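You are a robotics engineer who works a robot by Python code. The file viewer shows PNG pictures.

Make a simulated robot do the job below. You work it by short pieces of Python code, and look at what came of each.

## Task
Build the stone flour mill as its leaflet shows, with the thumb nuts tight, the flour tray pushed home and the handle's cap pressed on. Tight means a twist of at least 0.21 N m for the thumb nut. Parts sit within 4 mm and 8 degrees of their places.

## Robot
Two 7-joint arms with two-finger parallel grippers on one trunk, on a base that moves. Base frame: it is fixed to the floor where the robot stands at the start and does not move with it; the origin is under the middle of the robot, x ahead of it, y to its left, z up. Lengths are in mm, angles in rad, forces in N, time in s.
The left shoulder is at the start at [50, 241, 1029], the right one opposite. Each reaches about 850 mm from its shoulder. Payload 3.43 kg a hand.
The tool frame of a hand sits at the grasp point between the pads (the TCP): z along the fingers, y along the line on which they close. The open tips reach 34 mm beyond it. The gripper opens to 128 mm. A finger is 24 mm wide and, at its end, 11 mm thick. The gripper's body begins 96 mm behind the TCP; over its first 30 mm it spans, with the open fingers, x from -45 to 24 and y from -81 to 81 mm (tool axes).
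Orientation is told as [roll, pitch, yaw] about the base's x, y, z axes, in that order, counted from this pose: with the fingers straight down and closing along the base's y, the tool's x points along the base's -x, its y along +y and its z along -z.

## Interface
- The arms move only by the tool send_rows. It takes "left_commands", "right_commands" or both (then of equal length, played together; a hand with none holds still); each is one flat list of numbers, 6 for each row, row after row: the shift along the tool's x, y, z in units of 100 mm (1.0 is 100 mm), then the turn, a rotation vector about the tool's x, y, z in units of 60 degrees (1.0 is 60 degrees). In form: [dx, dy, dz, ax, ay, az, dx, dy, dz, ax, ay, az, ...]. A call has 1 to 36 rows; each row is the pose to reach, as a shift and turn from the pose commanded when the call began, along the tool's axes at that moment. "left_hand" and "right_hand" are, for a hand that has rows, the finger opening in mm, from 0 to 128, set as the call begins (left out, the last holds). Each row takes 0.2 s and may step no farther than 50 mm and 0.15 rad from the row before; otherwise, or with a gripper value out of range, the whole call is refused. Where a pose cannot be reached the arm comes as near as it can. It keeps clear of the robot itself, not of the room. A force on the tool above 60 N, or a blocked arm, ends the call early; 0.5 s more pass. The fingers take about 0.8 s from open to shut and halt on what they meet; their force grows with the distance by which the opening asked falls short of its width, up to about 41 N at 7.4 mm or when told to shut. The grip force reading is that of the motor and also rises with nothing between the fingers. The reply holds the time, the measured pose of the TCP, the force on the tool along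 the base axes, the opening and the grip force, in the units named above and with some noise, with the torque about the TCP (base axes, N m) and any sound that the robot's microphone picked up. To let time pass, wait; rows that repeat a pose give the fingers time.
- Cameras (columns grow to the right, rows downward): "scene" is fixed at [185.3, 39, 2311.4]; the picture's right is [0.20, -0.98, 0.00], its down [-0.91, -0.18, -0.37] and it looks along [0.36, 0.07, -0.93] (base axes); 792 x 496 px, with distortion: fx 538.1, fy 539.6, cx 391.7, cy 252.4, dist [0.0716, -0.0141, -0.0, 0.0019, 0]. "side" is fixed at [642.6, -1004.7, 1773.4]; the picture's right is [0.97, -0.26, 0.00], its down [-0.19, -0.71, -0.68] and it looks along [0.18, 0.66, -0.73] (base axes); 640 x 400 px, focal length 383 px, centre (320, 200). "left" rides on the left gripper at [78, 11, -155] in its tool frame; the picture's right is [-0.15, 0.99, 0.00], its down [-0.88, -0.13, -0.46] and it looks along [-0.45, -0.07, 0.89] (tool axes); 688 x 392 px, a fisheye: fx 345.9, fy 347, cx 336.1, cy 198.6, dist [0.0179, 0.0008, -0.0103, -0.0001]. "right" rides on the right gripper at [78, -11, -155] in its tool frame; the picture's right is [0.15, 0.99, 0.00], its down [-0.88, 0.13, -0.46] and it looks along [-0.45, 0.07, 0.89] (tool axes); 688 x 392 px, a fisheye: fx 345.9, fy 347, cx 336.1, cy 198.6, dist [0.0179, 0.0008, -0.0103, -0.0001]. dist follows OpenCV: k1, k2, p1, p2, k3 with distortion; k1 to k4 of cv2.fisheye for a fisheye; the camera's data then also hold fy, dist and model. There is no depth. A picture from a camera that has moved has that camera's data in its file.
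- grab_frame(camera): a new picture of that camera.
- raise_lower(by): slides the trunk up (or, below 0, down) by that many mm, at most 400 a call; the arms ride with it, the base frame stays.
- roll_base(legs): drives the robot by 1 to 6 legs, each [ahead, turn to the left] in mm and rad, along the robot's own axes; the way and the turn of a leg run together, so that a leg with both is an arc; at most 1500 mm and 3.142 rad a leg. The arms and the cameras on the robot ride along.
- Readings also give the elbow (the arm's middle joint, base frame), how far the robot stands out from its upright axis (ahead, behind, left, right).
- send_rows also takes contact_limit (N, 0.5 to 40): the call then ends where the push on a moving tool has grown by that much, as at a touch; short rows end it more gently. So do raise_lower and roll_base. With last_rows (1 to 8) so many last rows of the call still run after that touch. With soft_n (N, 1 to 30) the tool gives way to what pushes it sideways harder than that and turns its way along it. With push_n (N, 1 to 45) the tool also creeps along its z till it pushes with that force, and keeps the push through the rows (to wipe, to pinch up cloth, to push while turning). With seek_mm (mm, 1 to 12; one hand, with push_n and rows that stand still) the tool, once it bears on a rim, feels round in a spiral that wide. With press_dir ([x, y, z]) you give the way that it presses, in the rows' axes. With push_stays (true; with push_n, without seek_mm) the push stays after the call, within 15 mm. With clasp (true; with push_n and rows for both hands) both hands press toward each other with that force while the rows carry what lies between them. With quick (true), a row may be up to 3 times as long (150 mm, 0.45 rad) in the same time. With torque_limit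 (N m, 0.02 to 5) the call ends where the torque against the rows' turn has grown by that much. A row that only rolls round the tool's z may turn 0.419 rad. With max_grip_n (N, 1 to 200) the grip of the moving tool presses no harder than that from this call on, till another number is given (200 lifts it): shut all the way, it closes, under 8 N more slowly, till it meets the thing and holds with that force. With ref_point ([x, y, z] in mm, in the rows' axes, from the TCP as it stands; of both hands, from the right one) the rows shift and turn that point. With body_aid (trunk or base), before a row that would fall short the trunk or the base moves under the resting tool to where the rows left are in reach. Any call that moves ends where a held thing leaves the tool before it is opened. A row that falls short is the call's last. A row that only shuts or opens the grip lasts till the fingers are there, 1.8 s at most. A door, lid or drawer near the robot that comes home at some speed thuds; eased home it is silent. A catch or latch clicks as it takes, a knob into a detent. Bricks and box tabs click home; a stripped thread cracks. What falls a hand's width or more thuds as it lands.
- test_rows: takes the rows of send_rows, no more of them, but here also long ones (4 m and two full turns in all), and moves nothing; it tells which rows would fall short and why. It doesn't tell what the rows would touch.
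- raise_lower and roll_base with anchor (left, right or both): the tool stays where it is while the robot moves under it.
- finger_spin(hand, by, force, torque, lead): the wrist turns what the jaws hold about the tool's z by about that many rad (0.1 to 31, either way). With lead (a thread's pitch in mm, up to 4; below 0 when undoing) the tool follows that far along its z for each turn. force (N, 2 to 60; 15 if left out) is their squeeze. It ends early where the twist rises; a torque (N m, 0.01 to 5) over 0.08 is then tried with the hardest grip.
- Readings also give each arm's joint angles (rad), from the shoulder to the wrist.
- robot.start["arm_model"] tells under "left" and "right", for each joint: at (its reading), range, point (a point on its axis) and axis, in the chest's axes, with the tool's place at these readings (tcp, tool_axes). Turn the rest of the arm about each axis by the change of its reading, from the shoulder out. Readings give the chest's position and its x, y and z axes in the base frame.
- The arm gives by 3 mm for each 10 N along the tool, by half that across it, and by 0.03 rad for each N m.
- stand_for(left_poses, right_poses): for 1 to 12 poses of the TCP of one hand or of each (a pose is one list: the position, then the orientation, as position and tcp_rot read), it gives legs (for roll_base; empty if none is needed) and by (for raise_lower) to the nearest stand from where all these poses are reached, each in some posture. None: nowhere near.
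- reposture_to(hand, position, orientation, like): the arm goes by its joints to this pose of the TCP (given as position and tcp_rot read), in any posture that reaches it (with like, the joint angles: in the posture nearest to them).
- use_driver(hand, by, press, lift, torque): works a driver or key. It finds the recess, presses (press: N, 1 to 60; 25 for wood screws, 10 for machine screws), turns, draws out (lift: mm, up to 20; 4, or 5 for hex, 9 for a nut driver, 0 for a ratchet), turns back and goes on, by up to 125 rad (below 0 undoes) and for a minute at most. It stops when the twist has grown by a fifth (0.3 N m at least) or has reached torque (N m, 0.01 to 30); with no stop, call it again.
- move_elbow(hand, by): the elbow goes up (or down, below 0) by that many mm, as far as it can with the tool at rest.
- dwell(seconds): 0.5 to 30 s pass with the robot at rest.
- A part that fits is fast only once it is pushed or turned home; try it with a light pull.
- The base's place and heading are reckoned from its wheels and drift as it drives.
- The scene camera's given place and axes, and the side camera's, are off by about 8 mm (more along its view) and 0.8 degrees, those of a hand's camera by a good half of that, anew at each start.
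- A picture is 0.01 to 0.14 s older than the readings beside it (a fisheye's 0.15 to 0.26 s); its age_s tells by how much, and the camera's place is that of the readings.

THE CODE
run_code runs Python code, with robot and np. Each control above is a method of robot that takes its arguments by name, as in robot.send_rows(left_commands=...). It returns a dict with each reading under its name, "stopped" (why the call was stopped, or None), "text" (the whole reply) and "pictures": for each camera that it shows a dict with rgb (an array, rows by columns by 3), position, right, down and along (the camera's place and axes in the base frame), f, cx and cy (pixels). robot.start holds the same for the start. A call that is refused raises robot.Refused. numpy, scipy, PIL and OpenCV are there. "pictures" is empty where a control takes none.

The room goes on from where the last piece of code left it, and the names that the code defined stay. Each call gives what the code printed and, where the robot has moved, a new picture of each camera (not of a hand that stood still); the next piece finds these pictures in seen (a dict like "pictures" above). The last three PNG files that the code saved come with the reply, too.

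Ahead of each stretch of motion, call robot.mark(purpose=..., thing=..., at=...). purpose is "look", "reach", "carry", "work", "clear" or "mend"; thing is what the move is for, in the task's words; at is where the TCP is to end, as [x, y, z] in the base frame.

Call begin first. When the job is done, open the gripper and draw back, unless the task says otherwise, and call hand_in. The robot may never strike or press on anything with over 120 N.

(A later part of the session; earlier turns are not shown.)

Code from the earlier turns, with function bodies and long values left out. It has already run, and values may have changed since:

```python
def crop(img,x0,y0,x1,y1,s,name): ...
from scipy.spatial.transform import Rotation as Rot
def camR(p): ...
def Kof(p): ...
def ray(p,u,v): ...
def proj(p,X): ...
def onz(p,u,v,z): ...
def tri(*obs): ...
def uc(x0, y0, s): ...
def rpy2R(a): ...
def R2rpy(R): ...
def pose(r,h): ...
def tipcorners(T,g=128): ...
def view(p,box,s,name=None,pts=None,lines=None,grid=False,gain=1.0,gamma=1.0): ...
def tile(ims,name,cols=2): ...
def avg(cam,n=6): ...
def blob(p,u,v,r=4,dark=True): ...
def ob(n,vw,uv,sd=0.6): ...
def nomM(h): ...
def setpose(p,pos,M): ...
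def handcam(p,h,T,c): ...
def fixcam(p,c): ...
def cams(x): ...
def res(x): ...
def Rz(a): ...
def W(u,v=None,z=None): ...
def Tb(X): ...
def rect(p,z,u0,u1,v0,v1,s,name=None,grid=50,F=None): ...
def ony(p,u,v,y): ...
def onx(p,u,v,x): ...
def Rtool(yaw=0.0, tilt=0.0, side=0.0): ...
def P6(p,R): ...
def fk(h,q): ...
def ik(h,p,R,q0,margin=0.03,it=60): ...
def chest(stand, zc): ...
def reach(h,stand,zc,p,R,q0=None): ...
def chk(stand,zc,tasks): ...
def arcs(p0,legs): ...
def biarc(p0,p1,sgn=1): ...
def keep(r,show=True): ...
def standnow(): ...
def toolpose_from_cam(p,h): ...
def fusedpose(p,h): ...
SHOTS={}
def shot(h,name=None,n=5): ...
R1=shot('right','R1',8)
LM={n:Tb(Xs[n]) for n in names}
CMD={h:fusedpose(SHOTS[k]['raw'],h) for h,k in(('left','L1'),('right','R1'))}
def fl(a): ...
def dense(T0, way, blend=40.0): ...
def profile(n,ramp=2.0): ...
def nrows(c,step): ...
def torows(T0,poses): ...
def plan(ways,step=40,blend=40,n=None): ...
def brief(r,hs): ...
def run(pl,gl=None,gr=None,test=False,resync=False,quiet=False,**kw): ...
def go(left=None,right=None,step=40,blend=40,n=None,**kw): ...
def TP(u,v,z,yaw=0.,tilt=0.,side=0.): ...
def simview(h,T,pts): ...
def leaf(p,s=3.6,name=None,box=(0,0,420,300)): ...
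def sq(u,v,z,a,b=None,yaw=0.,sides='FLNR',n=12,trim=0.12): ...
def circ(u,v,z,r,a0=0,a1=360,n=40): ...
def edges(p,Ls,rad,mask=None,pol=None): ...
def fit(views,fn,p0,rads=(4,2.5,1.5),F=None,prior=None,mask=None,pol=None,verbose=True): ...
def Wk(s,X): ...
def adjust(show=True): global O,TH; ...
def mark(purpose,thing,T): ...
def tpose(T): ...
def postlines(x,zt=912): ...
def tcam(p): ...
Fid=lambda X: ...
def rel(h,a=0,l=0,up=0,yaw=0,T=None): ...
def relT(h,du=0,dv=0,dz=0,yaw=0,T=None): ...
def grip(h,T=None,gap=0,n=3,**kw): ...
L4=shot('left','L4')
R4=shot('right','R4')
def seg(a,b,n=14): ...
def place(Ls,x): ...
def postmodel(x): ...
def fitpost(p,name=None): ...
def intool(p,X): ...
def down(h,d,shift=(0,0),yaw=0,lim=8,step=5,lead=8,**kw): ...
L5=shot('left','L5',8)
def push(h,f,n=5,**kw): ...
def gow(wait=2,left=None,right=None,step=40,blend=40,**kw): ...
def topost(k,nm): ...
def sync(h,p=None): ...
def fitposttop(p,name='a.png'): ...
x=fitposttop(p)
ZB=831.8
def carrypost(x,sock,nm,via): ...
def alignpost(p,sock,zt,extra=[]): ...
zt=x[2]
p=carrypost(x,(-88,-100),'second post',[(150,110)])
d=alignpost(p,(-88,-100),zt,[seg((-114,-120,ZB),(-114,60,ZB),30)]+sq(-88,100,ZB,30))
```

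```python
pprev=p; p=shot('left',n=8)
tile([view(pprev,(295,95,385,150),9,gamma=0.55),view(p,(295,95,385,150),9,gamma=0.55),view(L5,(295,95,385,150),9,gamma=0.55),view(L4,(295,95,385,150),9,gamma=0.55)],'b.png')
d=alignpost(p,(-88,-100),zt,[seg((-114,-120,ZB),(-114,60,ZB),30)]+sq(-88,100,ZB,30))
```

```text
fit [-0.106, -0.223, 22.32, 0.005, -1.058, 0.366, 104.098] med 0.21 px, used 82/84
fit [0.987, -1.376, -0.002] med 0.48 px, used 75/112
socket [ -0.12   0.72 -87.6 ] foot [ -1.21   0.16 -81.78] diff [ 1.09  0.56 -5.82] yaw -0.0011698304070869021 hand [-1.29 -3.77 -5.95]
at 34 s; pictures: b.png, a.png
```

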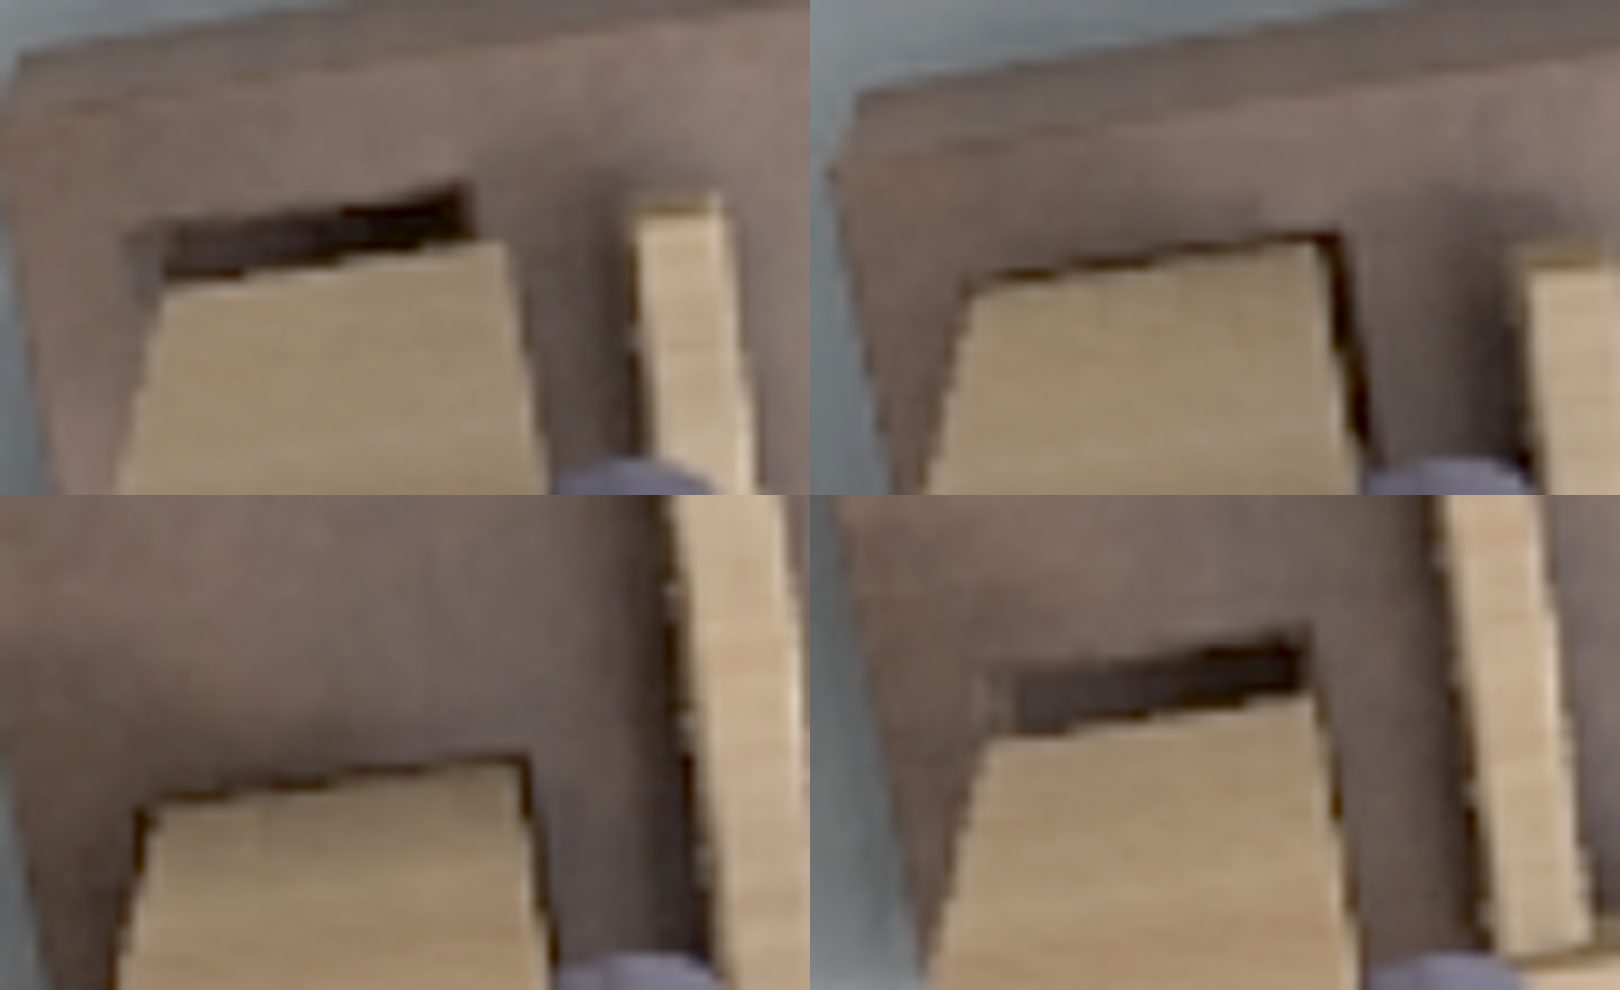

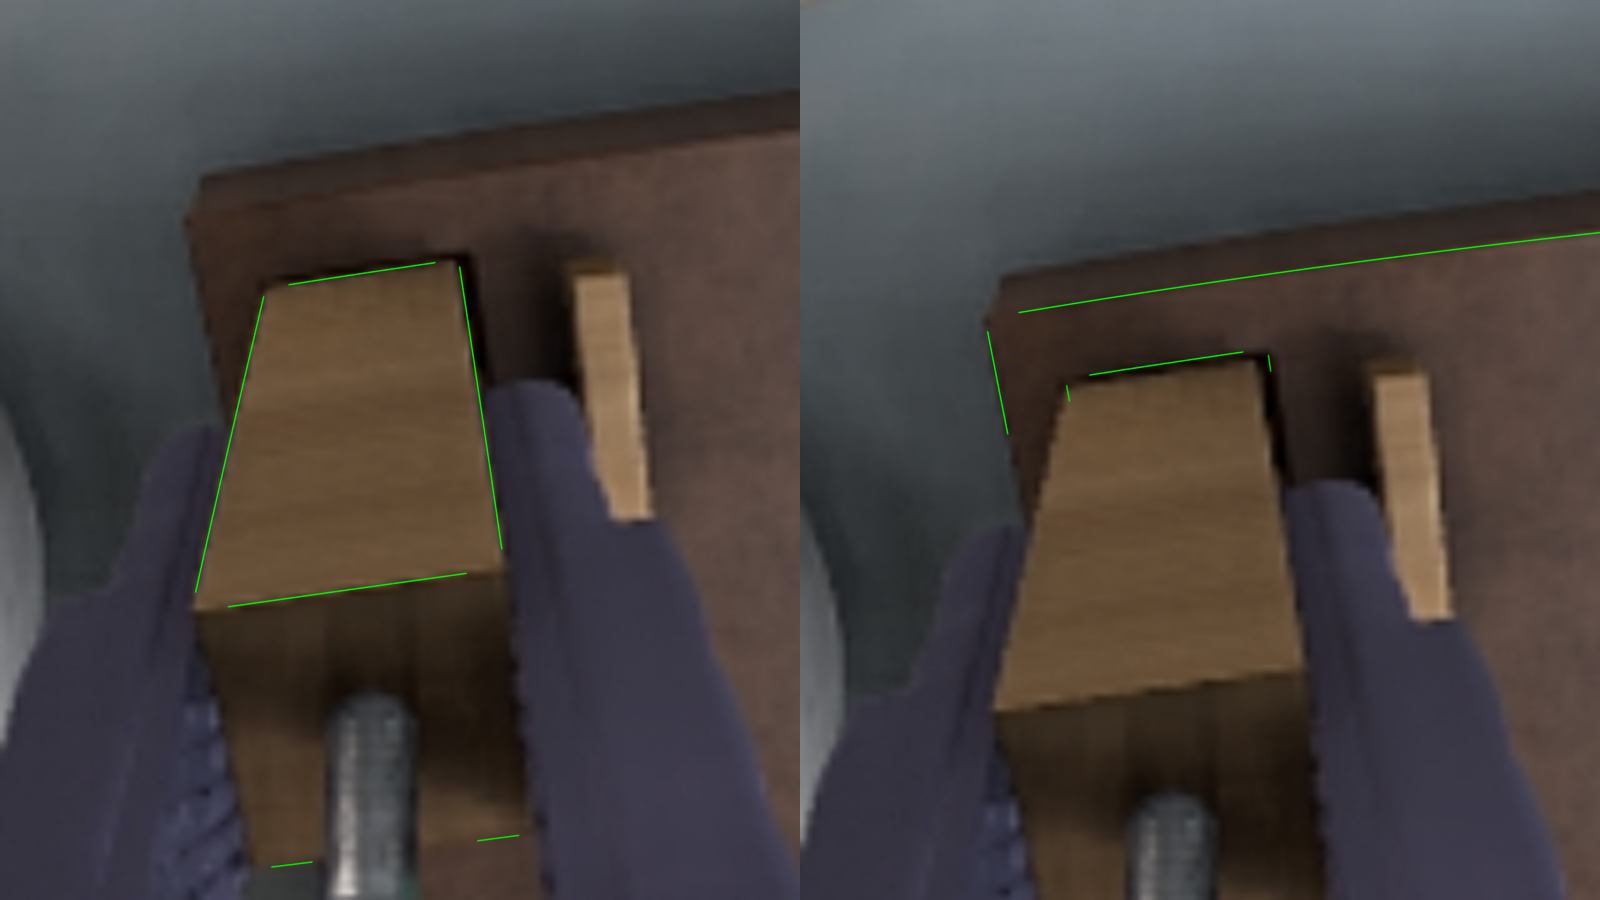

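```python
sync('left',p)
a=rel('left',0,1.0,0.3); pl={'left':[a,a]+plan({'left':[a,relT('left',dz=-28,T=a)]},step=5,blend=1)['left']}
r=run(pl,contact_limit=10)
```

```text
t=35.6 stopped=stopped in row 6 (left hand): the force on the tool changed by as much as was asked; the commanded pose now lies on the row's line, as far along as the tool got
 l T[ -89.7 -100.5  918.6] err[-2.3  0.2 26.9] rot[ 8. -0.  1.] F[ 0.3  1.8 -1. ] M[ 0.15 -0.01  0.  ] gap 27.3 grip 41.1 q[ 1.8  -0.04 -1.88  1.64 -1.35  1.26 -1.06]
 left joints allow a turn about the tool's z of: [1.92, -4.189] | stopped in row 6 (left hand): the force on the tool changed by as much as was asked; the commanded pose now lies on the row's line, as far along as the tool got
at 36 s; pictures: scene, side
```

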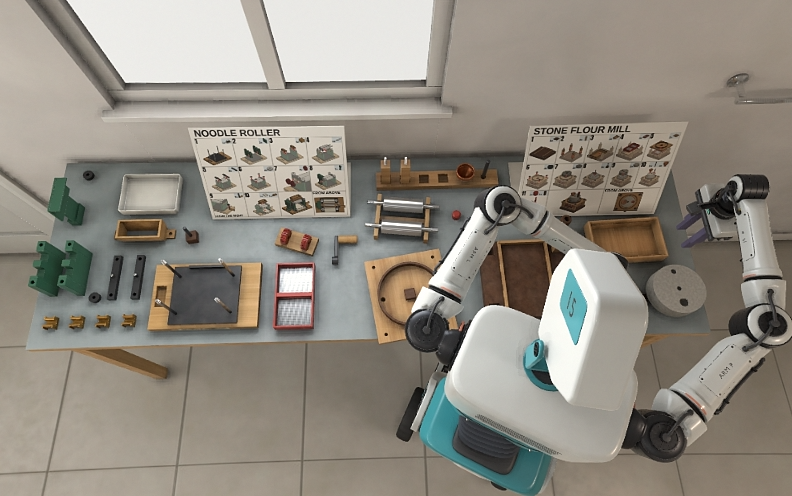

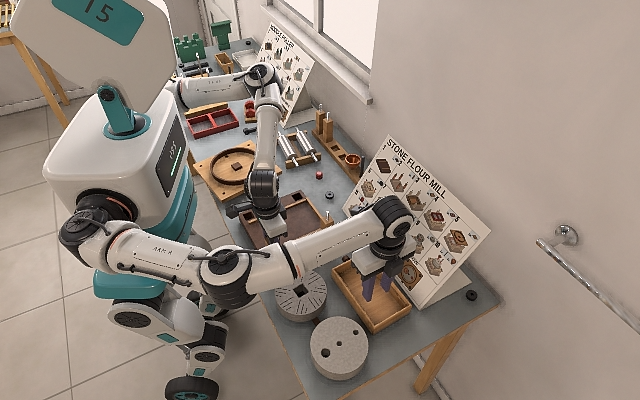

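```python
pprev=p; p=shot('left',n=8)
tile([view(pprev,(295,95,385,150),9,gamma=0.55),view(p,(295,95,385,150),9,gamma=0.55)],'b.png')
print(tpose(p['Tc'])*[1,1,1,1e3,1e3,1e3],tpose(pprev['Tc'])*[1,1,1,1e3,1e3,1e3])
d=alignpost(p,(-88,-100),zt,[seg((-114,-120,ZB),(-114,60,ZB),30)]+sq(-88,100,ZB,30))
```

```text
[ -88.35 -100.82  917.47    6.01   -4.24   -3.23] [ -86.4  -101.68  919.39   -1.59   -3.53   -5.53]
fit [-0.112, -0.273, 22.381, -0.001, -0.844, 0.249, 104.287] med 0.21 px, used 81/84
fit [-0.548, 0.435, 0.005] med 0.52 px, used 65/112
socket [  0.65   0.1  -86.24] foot [ -0.99  -0.01 -81.91] diff [ 1.64  0.11 -4.33] yaw 0.010158977513394007 hand [ 6.51 -4.12 -4.3 ]
at 36 s; pictures: b.png, a.png
```

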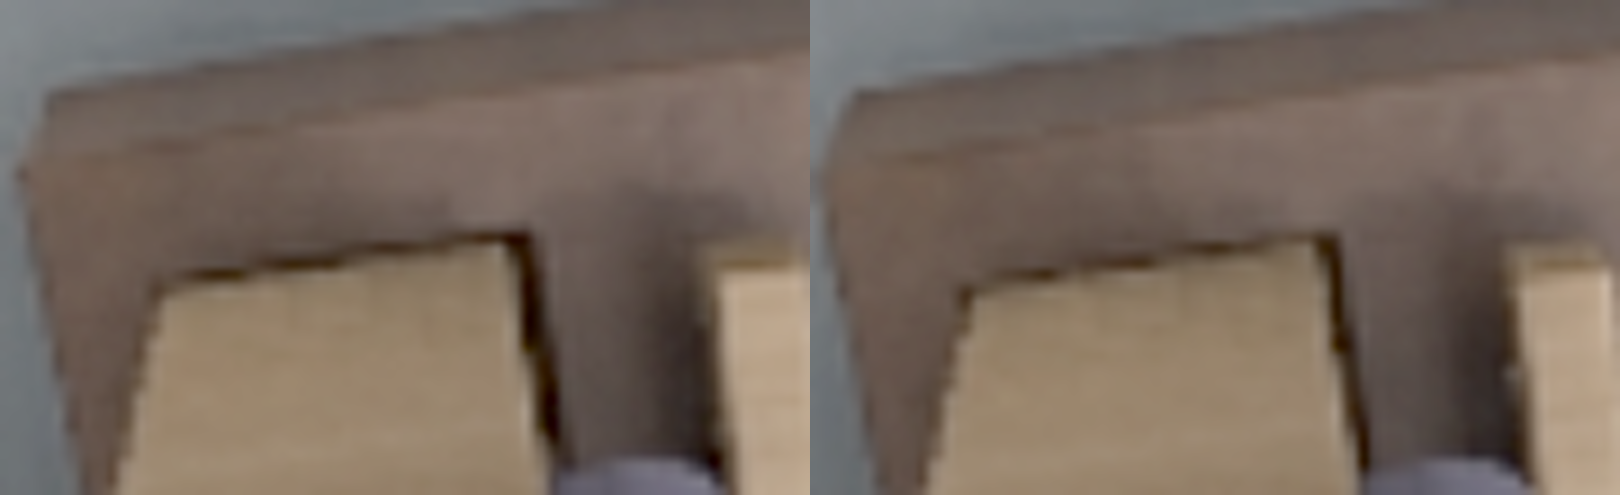

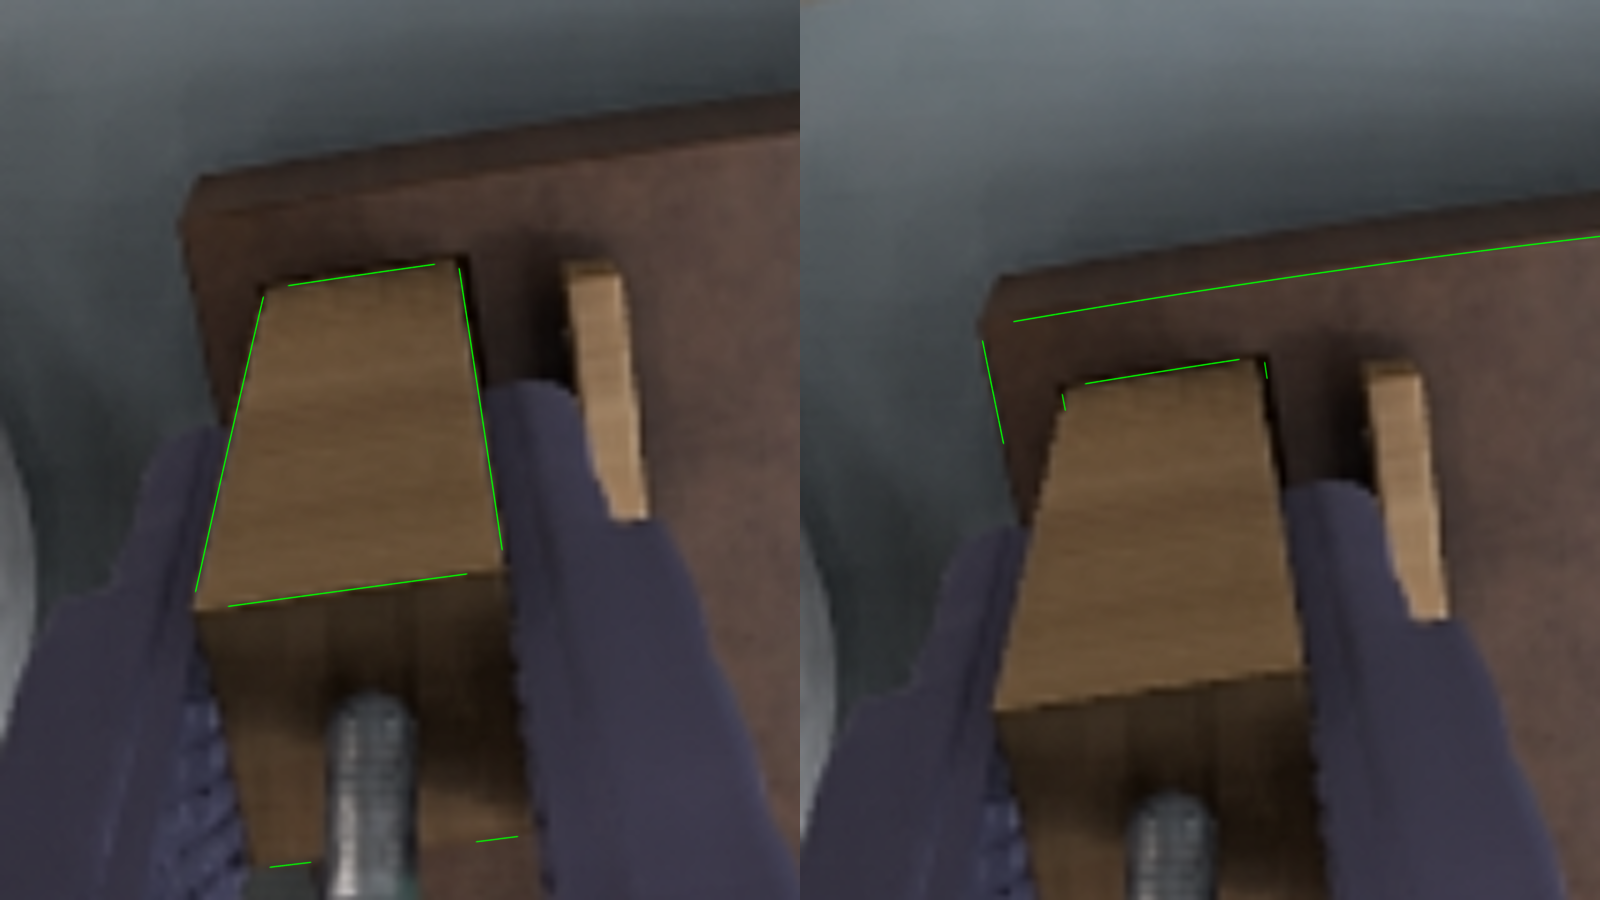

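```python
a=rel('left',0,0.8,-1); pl={'left':[a]+plan({'left':[relT('left',dz=-28,T=a)]},step=5,blend=1)['left'][1:]}
r=run(pl,contact_limit=14)
```

```text
t=37.9 stopped=stopped in row 8 (left hand): the force on the tool changed by as much as was asked; the commanded pose now lies on the row's line, as far along as the tool got
 l T[ -88.2 -100.5  897.6] err[ 1.5 -0.8  8. ] rot[-5.  2. -2.] F[0.3 0.4 0.8] M[ 0.04 -0.02  0.04] gap 27.3 grip 40.8 q[ 1.77 -0.04 -1.9   1.64 -1.39  1.23 -1.05]
 left joints allow a turn about the tool's z of: [1.92, -4.189] | stopped in row 8 (left hand): the force on the tool changed by as much as was asked; the commanded pose now lies on the row's line, as far along as the tool got
at 38 s; pictures: scene, left, side
```

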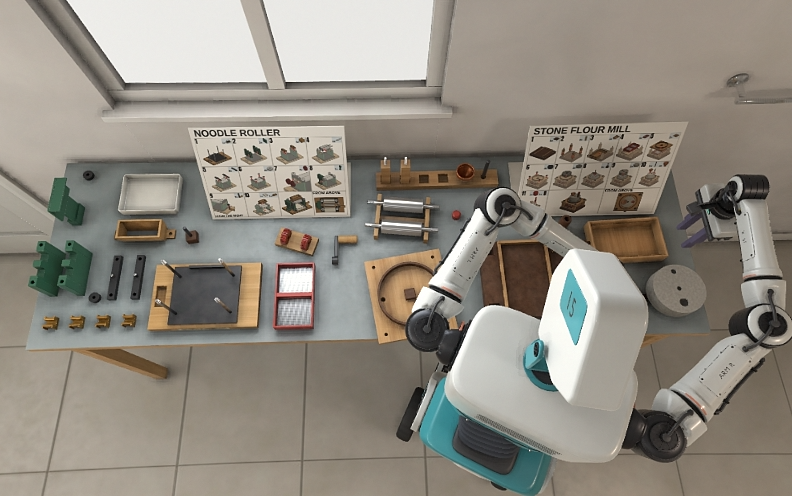

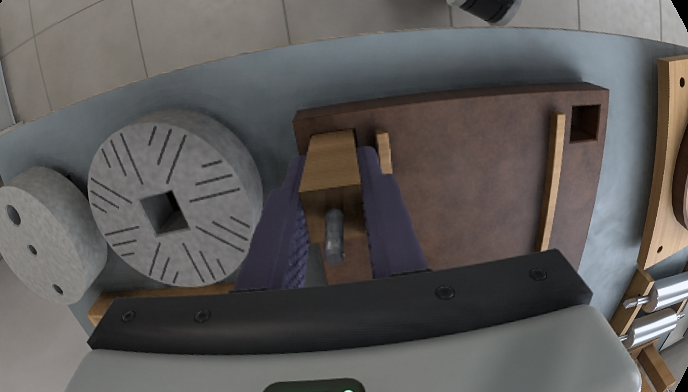

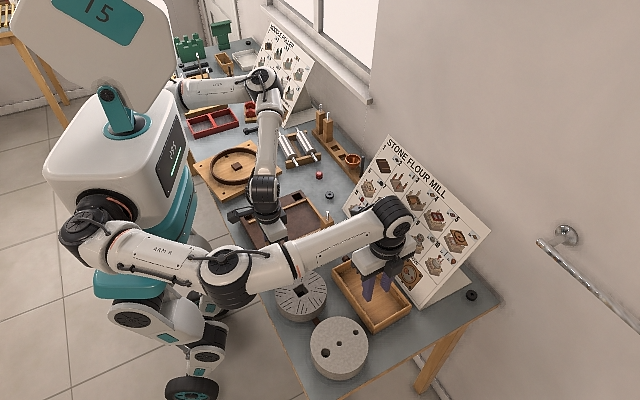

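```python
L7=shot('left','L7'); sync('left',L7)
def topost(k,nm,via=[]):
    u,v=LM[k][:2]; g=TP(u,v,897,-0.017); mark('reach',nm,g)
    gow(2,[relT('left',dz=115)]+via+[TP(u-10,v-10,1015,-0.017),TP(u,v,985,-0.017),g],gl=46,step=42)
    return fitposttop(shot('left'))
x=topost('pt2','third post')
```

```text
t=43.4 stopped=None
 l T[338.6 334.  894.7] err[-4.   1.9 -2.3] rot[-2.  5.  3.] F[ 0.  -0.7 -0.3] M[-0.01  0.    0.  ] gap 46.3 grip 0.0 q[ 1.65  0.94 -1.92  0.94 -1.36  1.37 -2.71]
 left joints allow a turn about the tool's z of: [0.175, -5.76]
fit [2.74, -2.211, 19.032, -0.002] med 0.19 px, used 41/48
at 43 s; pictures: scene, left, side, a.png
```

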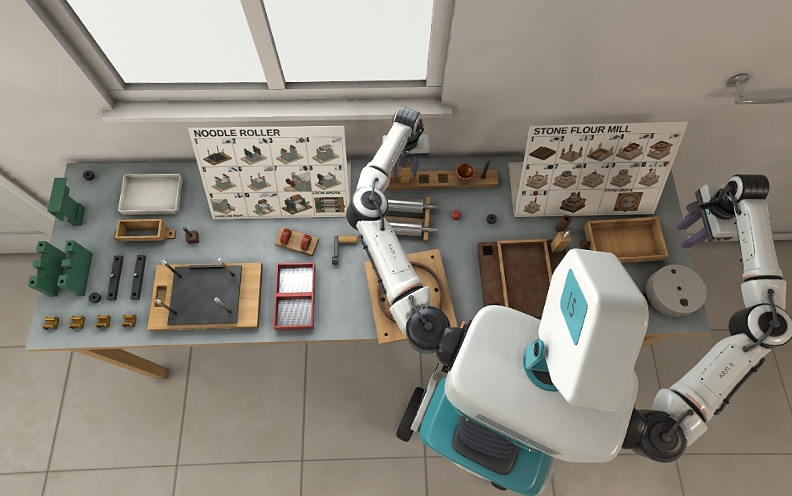

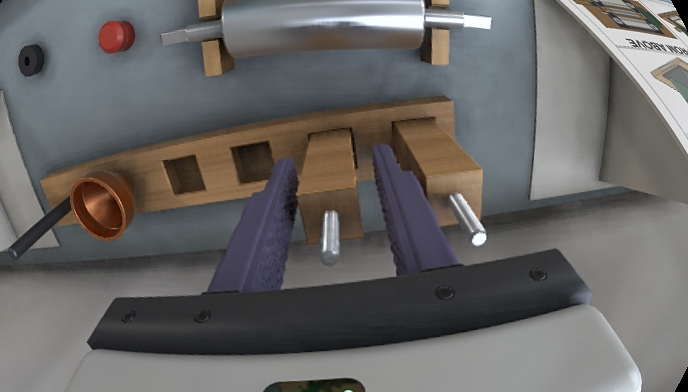

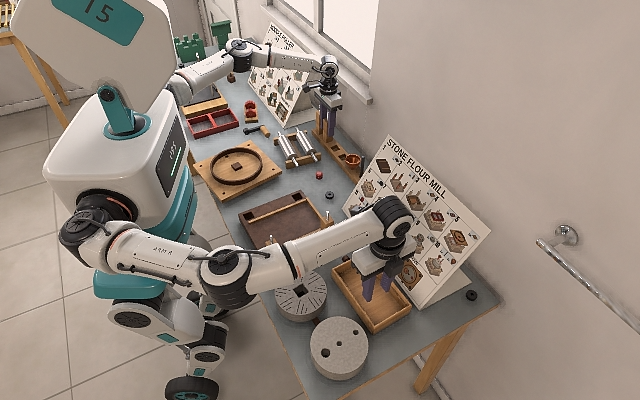

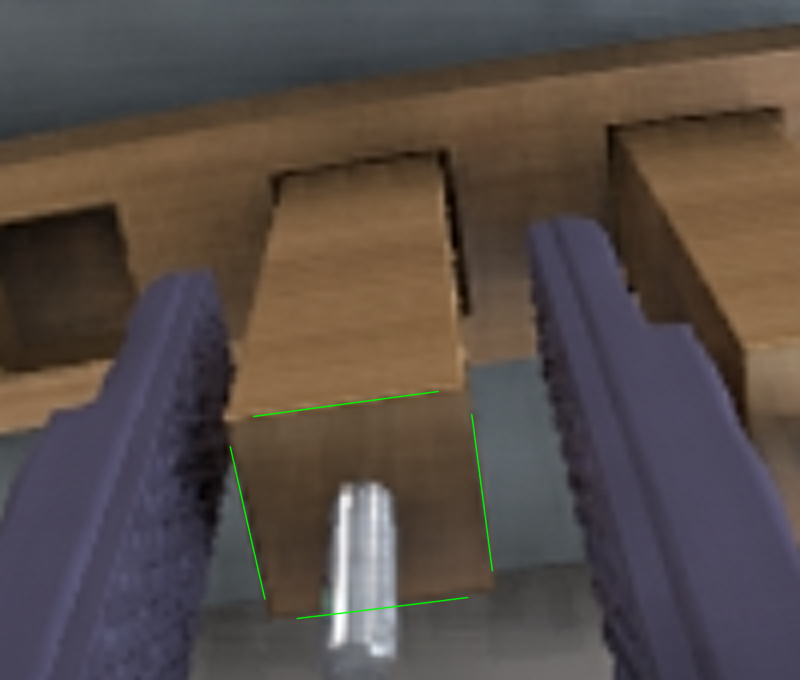

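```python
def skew(v): return np.array([[0,-v[2],v[1]],[v[2],0,-v[0]],[-v[1],v[0],0]])
COV={h:np.diag([2.,2,2,.004,.004,.004])**2 for h in('left','right')}
def kf_move(h,dp):
    A=np.eye(6); A[:3,3:]=-skew(dp); COV[h]=A@COV[h]@A.T+np.diag([.1,.1,.1,.0001,.0001,.0001])**2
def kf_meas(h,T,sp=0.9,sr=0.0035):
    p,R=CMD[h]; e=np.concatenate([T[0]-p,Rot.from_matrix(T[1]@R.T).as_rotvec()]); Sg=COV[h]+np.diag([sp]*3+[sr]*3)**2
    if e@np.linalg.solve(Sg,e)>40: print('  (aim reset for',h,')'); COV[h]=COV[h]+np.diag(np.maximum(np.abs(e),1e-9))**2; Sg=COV[h]+np.diag([sp]*3+[sr]*3)**2
    K=COV[h]@np.linalg.inv(Sg); dl=K@e; COV[h]=(np.eye(6)-K)@COV[h]; CMD[h]=(p+dl[:3],Rot.from_rotvec(dl[3:]).as_matrix()@R)
def onpath(T0,ps,T):
    pts=[T0]+list(ps); best=None
    for (a,Ra),(b,Rb) in zip(pts[:-1],pts[1:]):
        w=Rot.from_matrix(Rb@Ra.T).as_rotvec(); dv=np.concatenate([b-a,100*w]); e=np.concatenate([T[0]-a,100*Rot.from_matrix(T[1]@Ra.T).as_rotvec()])
        t=np.clip(e@dv/max(dv@dv,1e-9),0,1); c=np.linalg.norm(e-t*dv)
        if best is None or c<best[0]: best=(c,(a+t*(b-a),Rot.from_rotvec(t*w).as_matrix()@Ra),dv)
    return best[1],best[2]
def run(pl,gl=None,gr=None,test=False,quiet=False,meas=True,**kw):
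    n=len(next(iter(pl.values()))); k=int(np.ceil(n/36)); m=int(np.ceil(n/k))
    for i in range(0,n,m):
        a={h+'_commands':torows(CMD[h],ps[i:i+m]) for h,ps in pl.items()}
        if test:
            print(n,'rows:',robot.test_rows(**a)['text']); return
        if gl is not None: a['left_hand']=gl
        if gr is not None: a['right_hand']=gr
        r=keep(robot.send_rows(**a,**kw),False)
        for h,ps in pl.items():
            T0=CMD[h]
            if r['stopped']:
                CMD[h],dv=onpath(T0,ps[i:i+m],pose(r,h)); dv=dv/max(np.linalg.norm(dv),1e-9)*[1,1,1,.01,.01,.01]; COV[h]=COV[h]+np.outer(dv,dv)*1.0
            else: CMD[h]=ps[min(i+m,n)-1]
            kf_move(h,CMD[h][0]-T0[0])
        if not quiet or r['stopped']: brief(r,pl.keys())
        for h in pl:
            if meas and np.linalg.norm(r[h+'_contact_force'])<3.5 and not r['stopped']: kf_meas(h,pose(r,h))
        if r['stopped']: break
    return r
T0=L7['T']; Tm=shot('left',n=1)['T']
COV['left']=np.diag([1.,1,1,.004,.004,.004])**2; kf_move('left',CMD['left'][0]-T0[0]); kf_meas('left',Tm,0.7)
kf_meas('right',R4['T'],0.7)
print(tpose(CMD['left'])*[1,1,1,1e3,1e3,1e3],tpose(Tm)*[1,1,1,1e3,1e3,1e3])
zt=x[2]; p=carrypost(x,(-88,100),'third post',[(150,230)])
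d=alignpost(p,(-88,100),zt,[seg((-114,-60,ZB),(-114,120,ZB),30)]); print('by kinematics',intool(p,[-88,100,ZB]))
```

```text
[340.07 333.99 894.66  -1.98   2.84 -13.  ] [339.7  334.11 894.52  -2.06   3.62 -15.24]
t=44.4 stopped=None
 l T[342.7 330.8 896.2] err[-0.1 -1.   1.5] rot[ 8.  1. -1.] F[-0.   0.2  0.5] M[-0.03 -0.02 -0.01] gap 27.1 grip 40.4 q[ 1.65  0.92 -1.92  0.91 -1.36  1.37 -2.72]
 left joints allow a turn about the tool's z of: [0.175, -5.76]
t=48.4 stopped=None
 l T[-87.7  99.3 939. ] err[ 0.3 -0.7  0.2] rot[ 4. -3.  4.] F[ 0.1 -0.1 -0.8] M[-0.02  0.    0.02] gap 27.1 grip 41.0 q[ 1.87  0.56 -1.87  2.4  -1.5   1.3  -0.87]
 left joints allow a turn about the tool's z of: [2.094, -3.84]
fit [-0.802, -0.227, 18.741, -0.003, 0.12, 0.005, 110.905] med 0.21 px, used 84/84
fit [-0.543, -1.132, -0.002] med 0.28 px, used 52/64
socket [  -0.94   -0.7  -106.6 ] foot [ -0.67  -0.22 -92.16] diff [ -0.27  -0.48 -14.44] yaw -0.0025016454467957964 hand [ 3.12 -2.36  3.51]
by kinematics [  -0.63    0.23 -106.6 ]
at 48 s; pictures: scene, left, side, a.png
```

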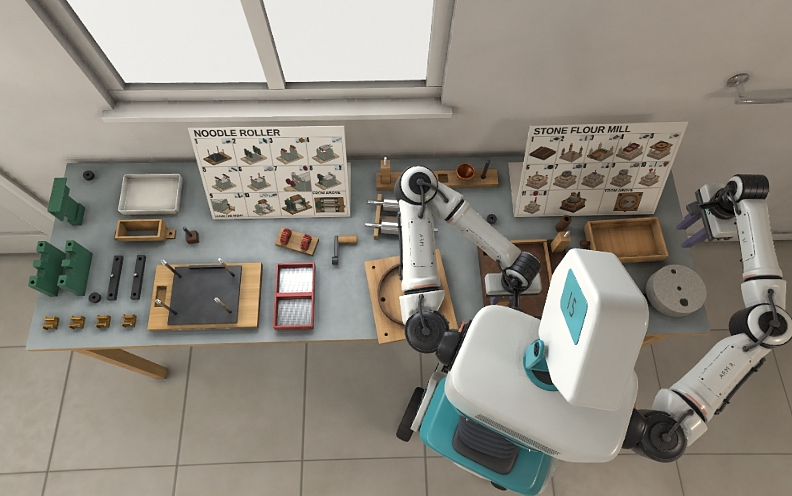

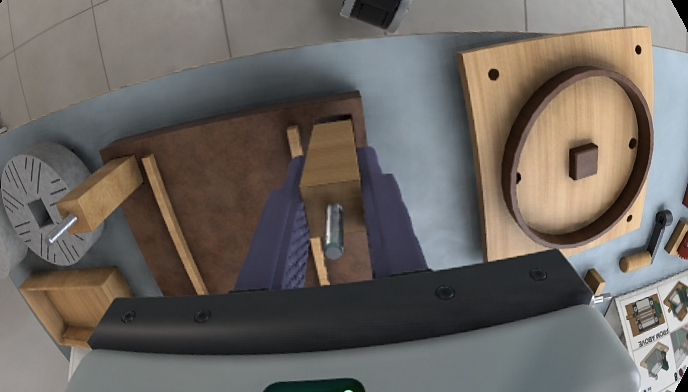

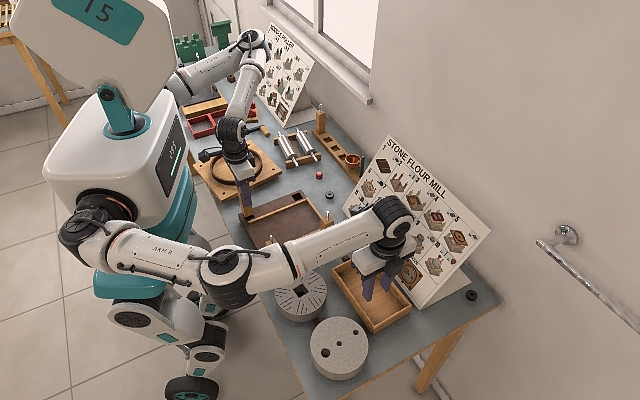

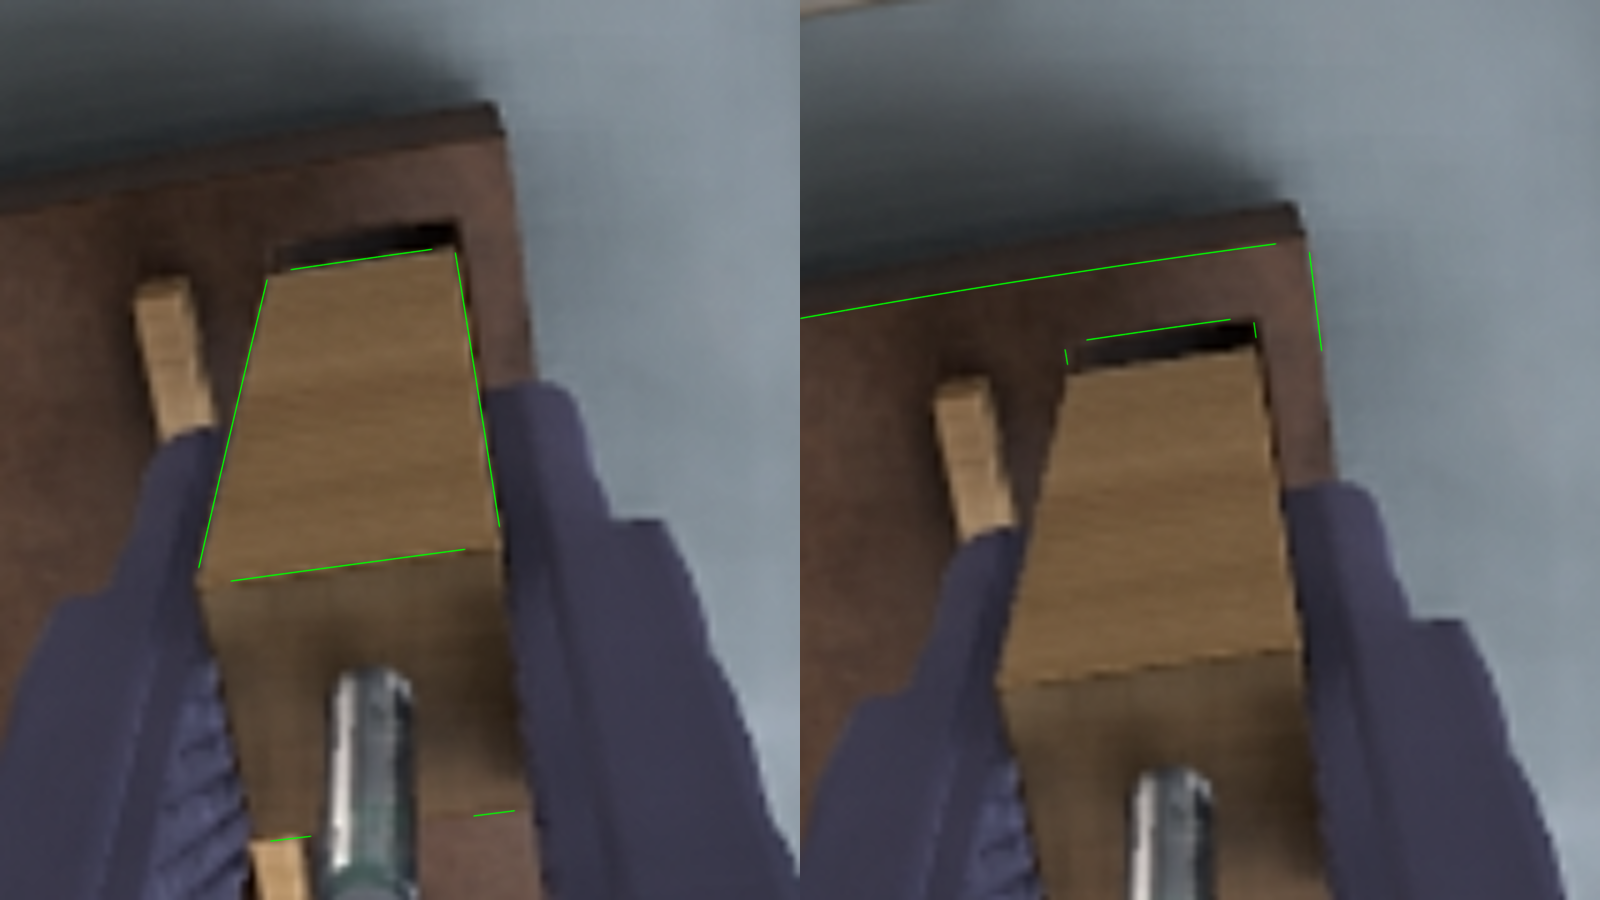

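```python
SHOTS['L8']=p
mark('carry','third post',TP(-88,100,901))
r=down('left',-d[2]+28,(-0.1,0.0),lim=14,lead=6)
zz=Tb(pose(r,'left')[0])[2]; print('top of post',zz+zt)
if zz+zt<922: x=topost('pt1','fourth post')
```

```text
t=50.8 stopped=None
 l T[-88.1  99.7 902.7] err[-0.1  0.   6.4] rot[-1. -3. -2.] F[ 0.9  0.8 13.1] M[ 0.04 -0.    0.02] gap 27.1 grip 41.0 q[ 1.78  0.55 -1.94  2.38 -1.64  1.26 -0.84]
 left joints allow a turn about the tool's z of: [2.094, -3.84]
top of post 921.7315705504071
t=56.3 stopped=None
 l T[344.8 391.6 897.9] err[ 1.4 -0.3  0.9] rot[-4.  0. -1.] F[0.3 0.5 0.1] M[-0.01  0.01 -0.03] gap 46.3 grip 0.1 q[ 1.6   1.01 -1.83  0.85 -1.4   1.4  -2.85]
 left joints allow a turn about the tool's z of: [0.175, -5.934]
fit [-2.546, 0.338, 15.991, 0.001] med 0.23 px, used 41/48
at 56 s; pictures: scene, left, side, a.png
```

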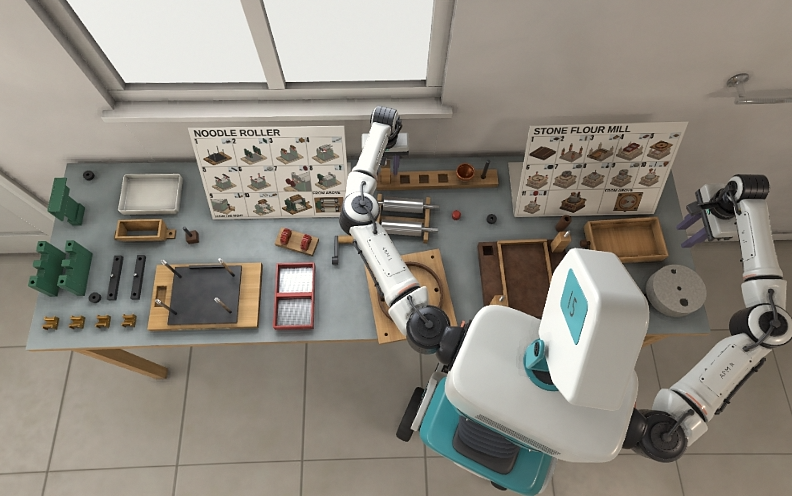

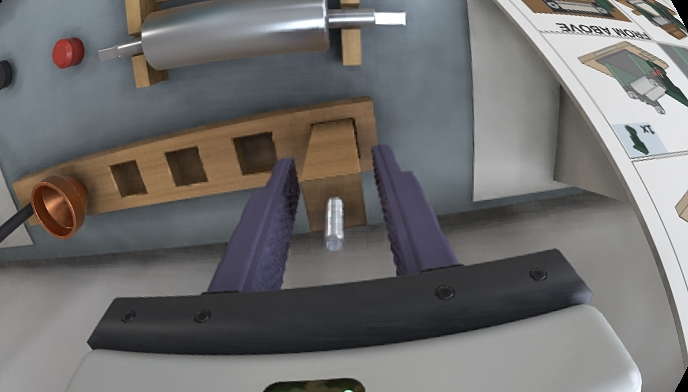

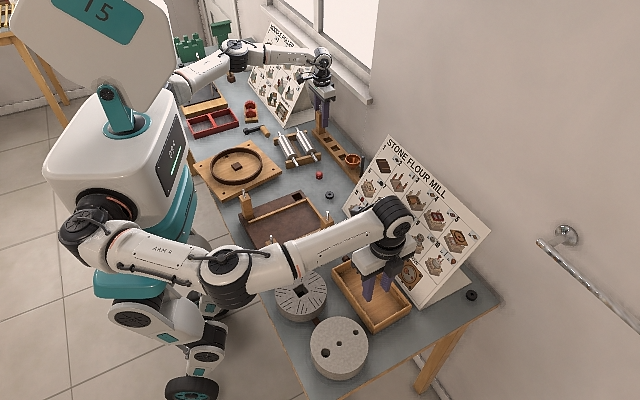

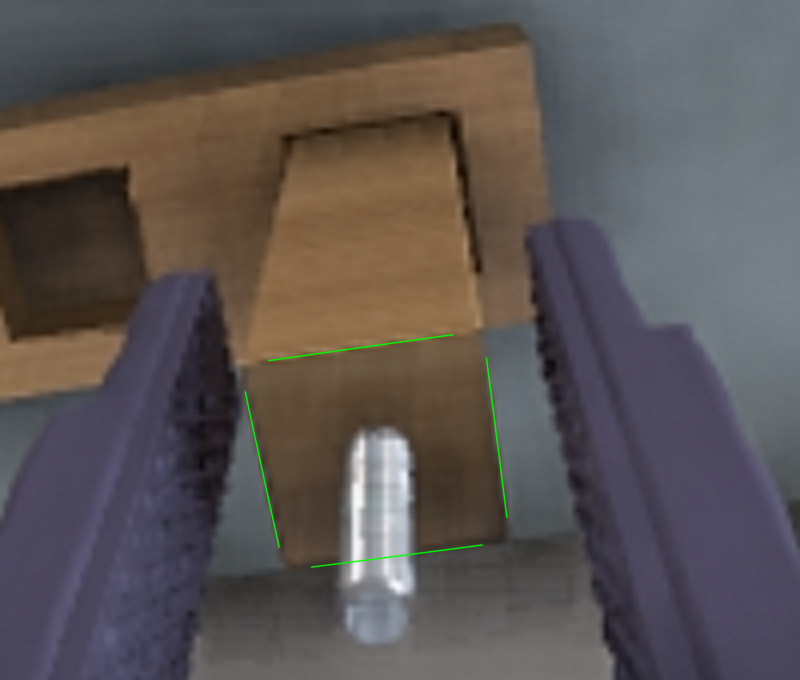

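```python
zt=x[2]; p=carrypost(x,(88,100),'fourth post',[(200,240)])
d=alignpost(p,(88,100),zt,[]); print('by kinematics',intool(p,[88,100,ZB])); SHOTS['L9']=p
```

```text
t=57.3 stopped=None
 l T[342.5 390.7 897.3] err[ 1.3 -1.5  0.1] rot[-1.  0. -7.] F[-0.6  0.7 -0.3] M[ 0.01 -0.01 -0.06] gap 27.5 grip 40.9 q[ 1.6   1.02 -1.83  0.88 -1.41  1.4  -2.84]
 left joints allow a turn about the tool's z of: [0.175, -5.76]
t=60.9 stopped=None
 l T[ 88.  100.4 941.3] err[ 0.   0.4 -0.5] rot[-1. -1.  2.] F[ 0.7  0.3 -0.6] M[0.01 0.01 0.03] gap 27.1 grip 40.9 q[ 1.79  0.78 -1.84  1.93 -1.47  1.41 -1.54]
 left joints allow a turn about the tool's z of: [1.396, -4.538]
fit [0.172, -0.366, 16.512, -0.002, -0.229, 0.269, 110.904] med 0.20 px, used 83/84
fit [1.584, 0.001, 0.001] med 0.19 px, used 27/34
socket [   1.04   -0.53 -108.94] foot [ -0.08  -0.07 -94.39] diff [  1.13  -0.46 -14.55] yaw 0.0007990880388568919 hand [0.2  0.14 1.33]
by kinematics [  -0.48   -0.58 -108.94]
at 61 s; pictures: scene, left, side, a.png
```

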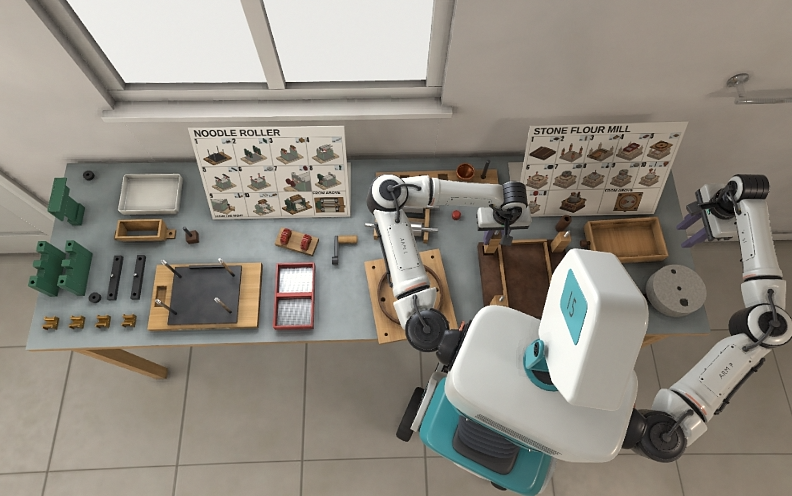

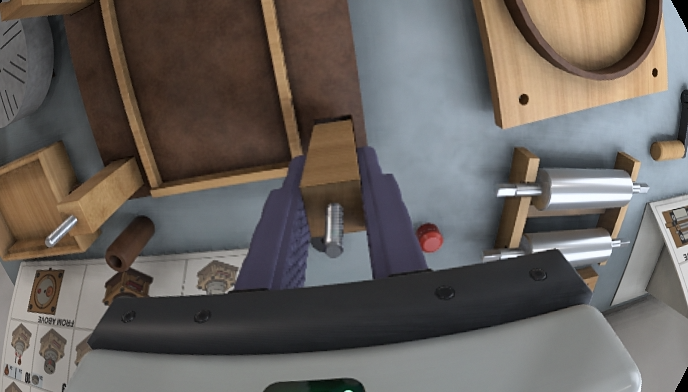

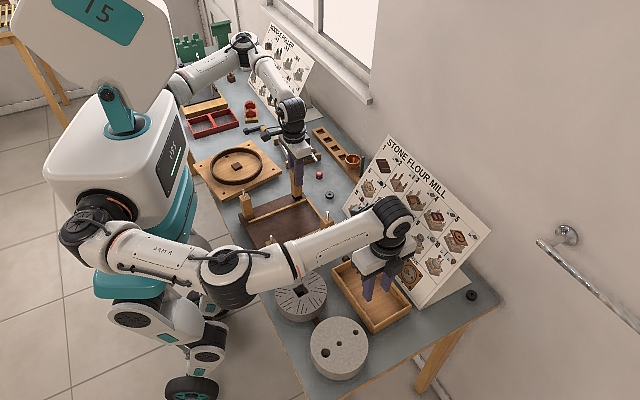

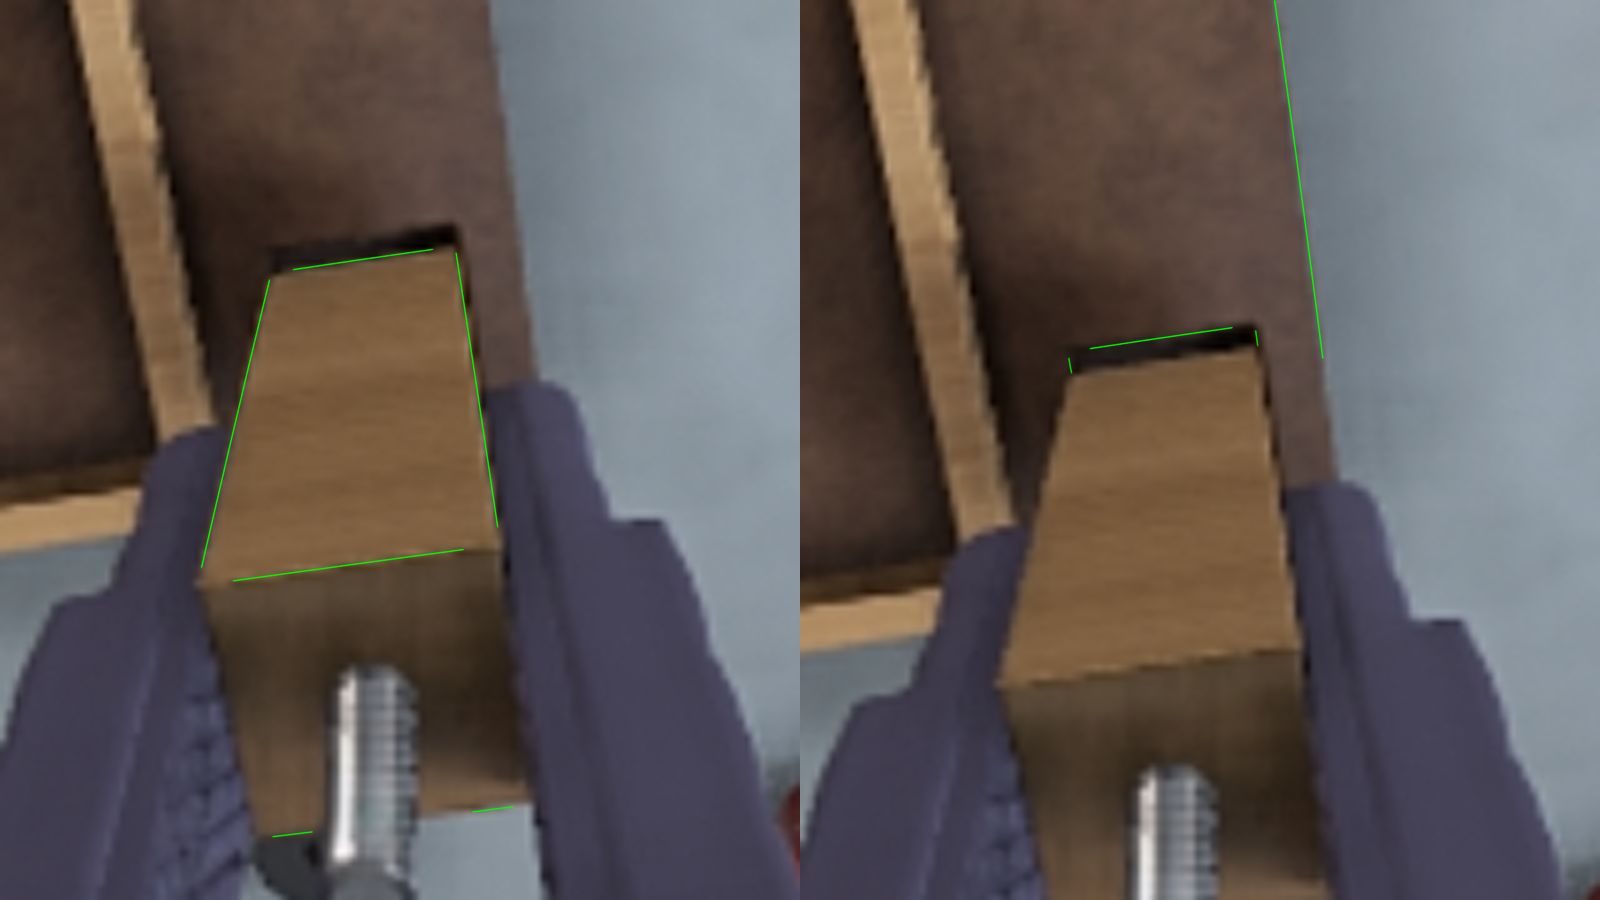

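```python
mark('carry','fourth post',TP(88,100,904))
r=down('left',-d[2]+27,(0.6,-0.15),lim=14,lead=6)
zz=Tb(pose(r,'left')[0])[2]; print('top of post',zz+zt)
def tray(x,i=0,sides='FLNR'): return sq(x[0],x[1],x[2],x[3],x[4],x[5],sides,n=24,trim=0.06)
R4=SHOTS['R4']=shot('right','R4',6)
xt=[105,-306,842,124,208,0.01]
tile([view(R4,(310,0,500,170),4,lines=[W(l) for l in tray(xt)]),view(L4,(30,80,270,260),3.3,lines=[W(l) for l in tray(xt)]),view(L5,(10,90,260,280),3.2,lines=[W(l) for l in tray(xt)]),view(R1,(230,140,400,270),4.7,lines=[W(l) for l in tray(xt)])],'a.png')
```

```text
t=63.3 stopped=None
 l T[ 88.3  98.5 903.5] err[-0.4 -1.4  3.3] rot[-2. -1.  2.] F[-0.7 -0.4  5. ] M[-0.07  0.05 -0.01] gap 27.1 grip 40.9 q[ 1.71  0.77 -1.88  1.92 -1.54  1.34 -1.53]
 left joints allow a turn about the tool's z of: [1.396, -4.538]
top of post 919.4913714443957
at 63 s; pictures: scene, left, side, a.png
```

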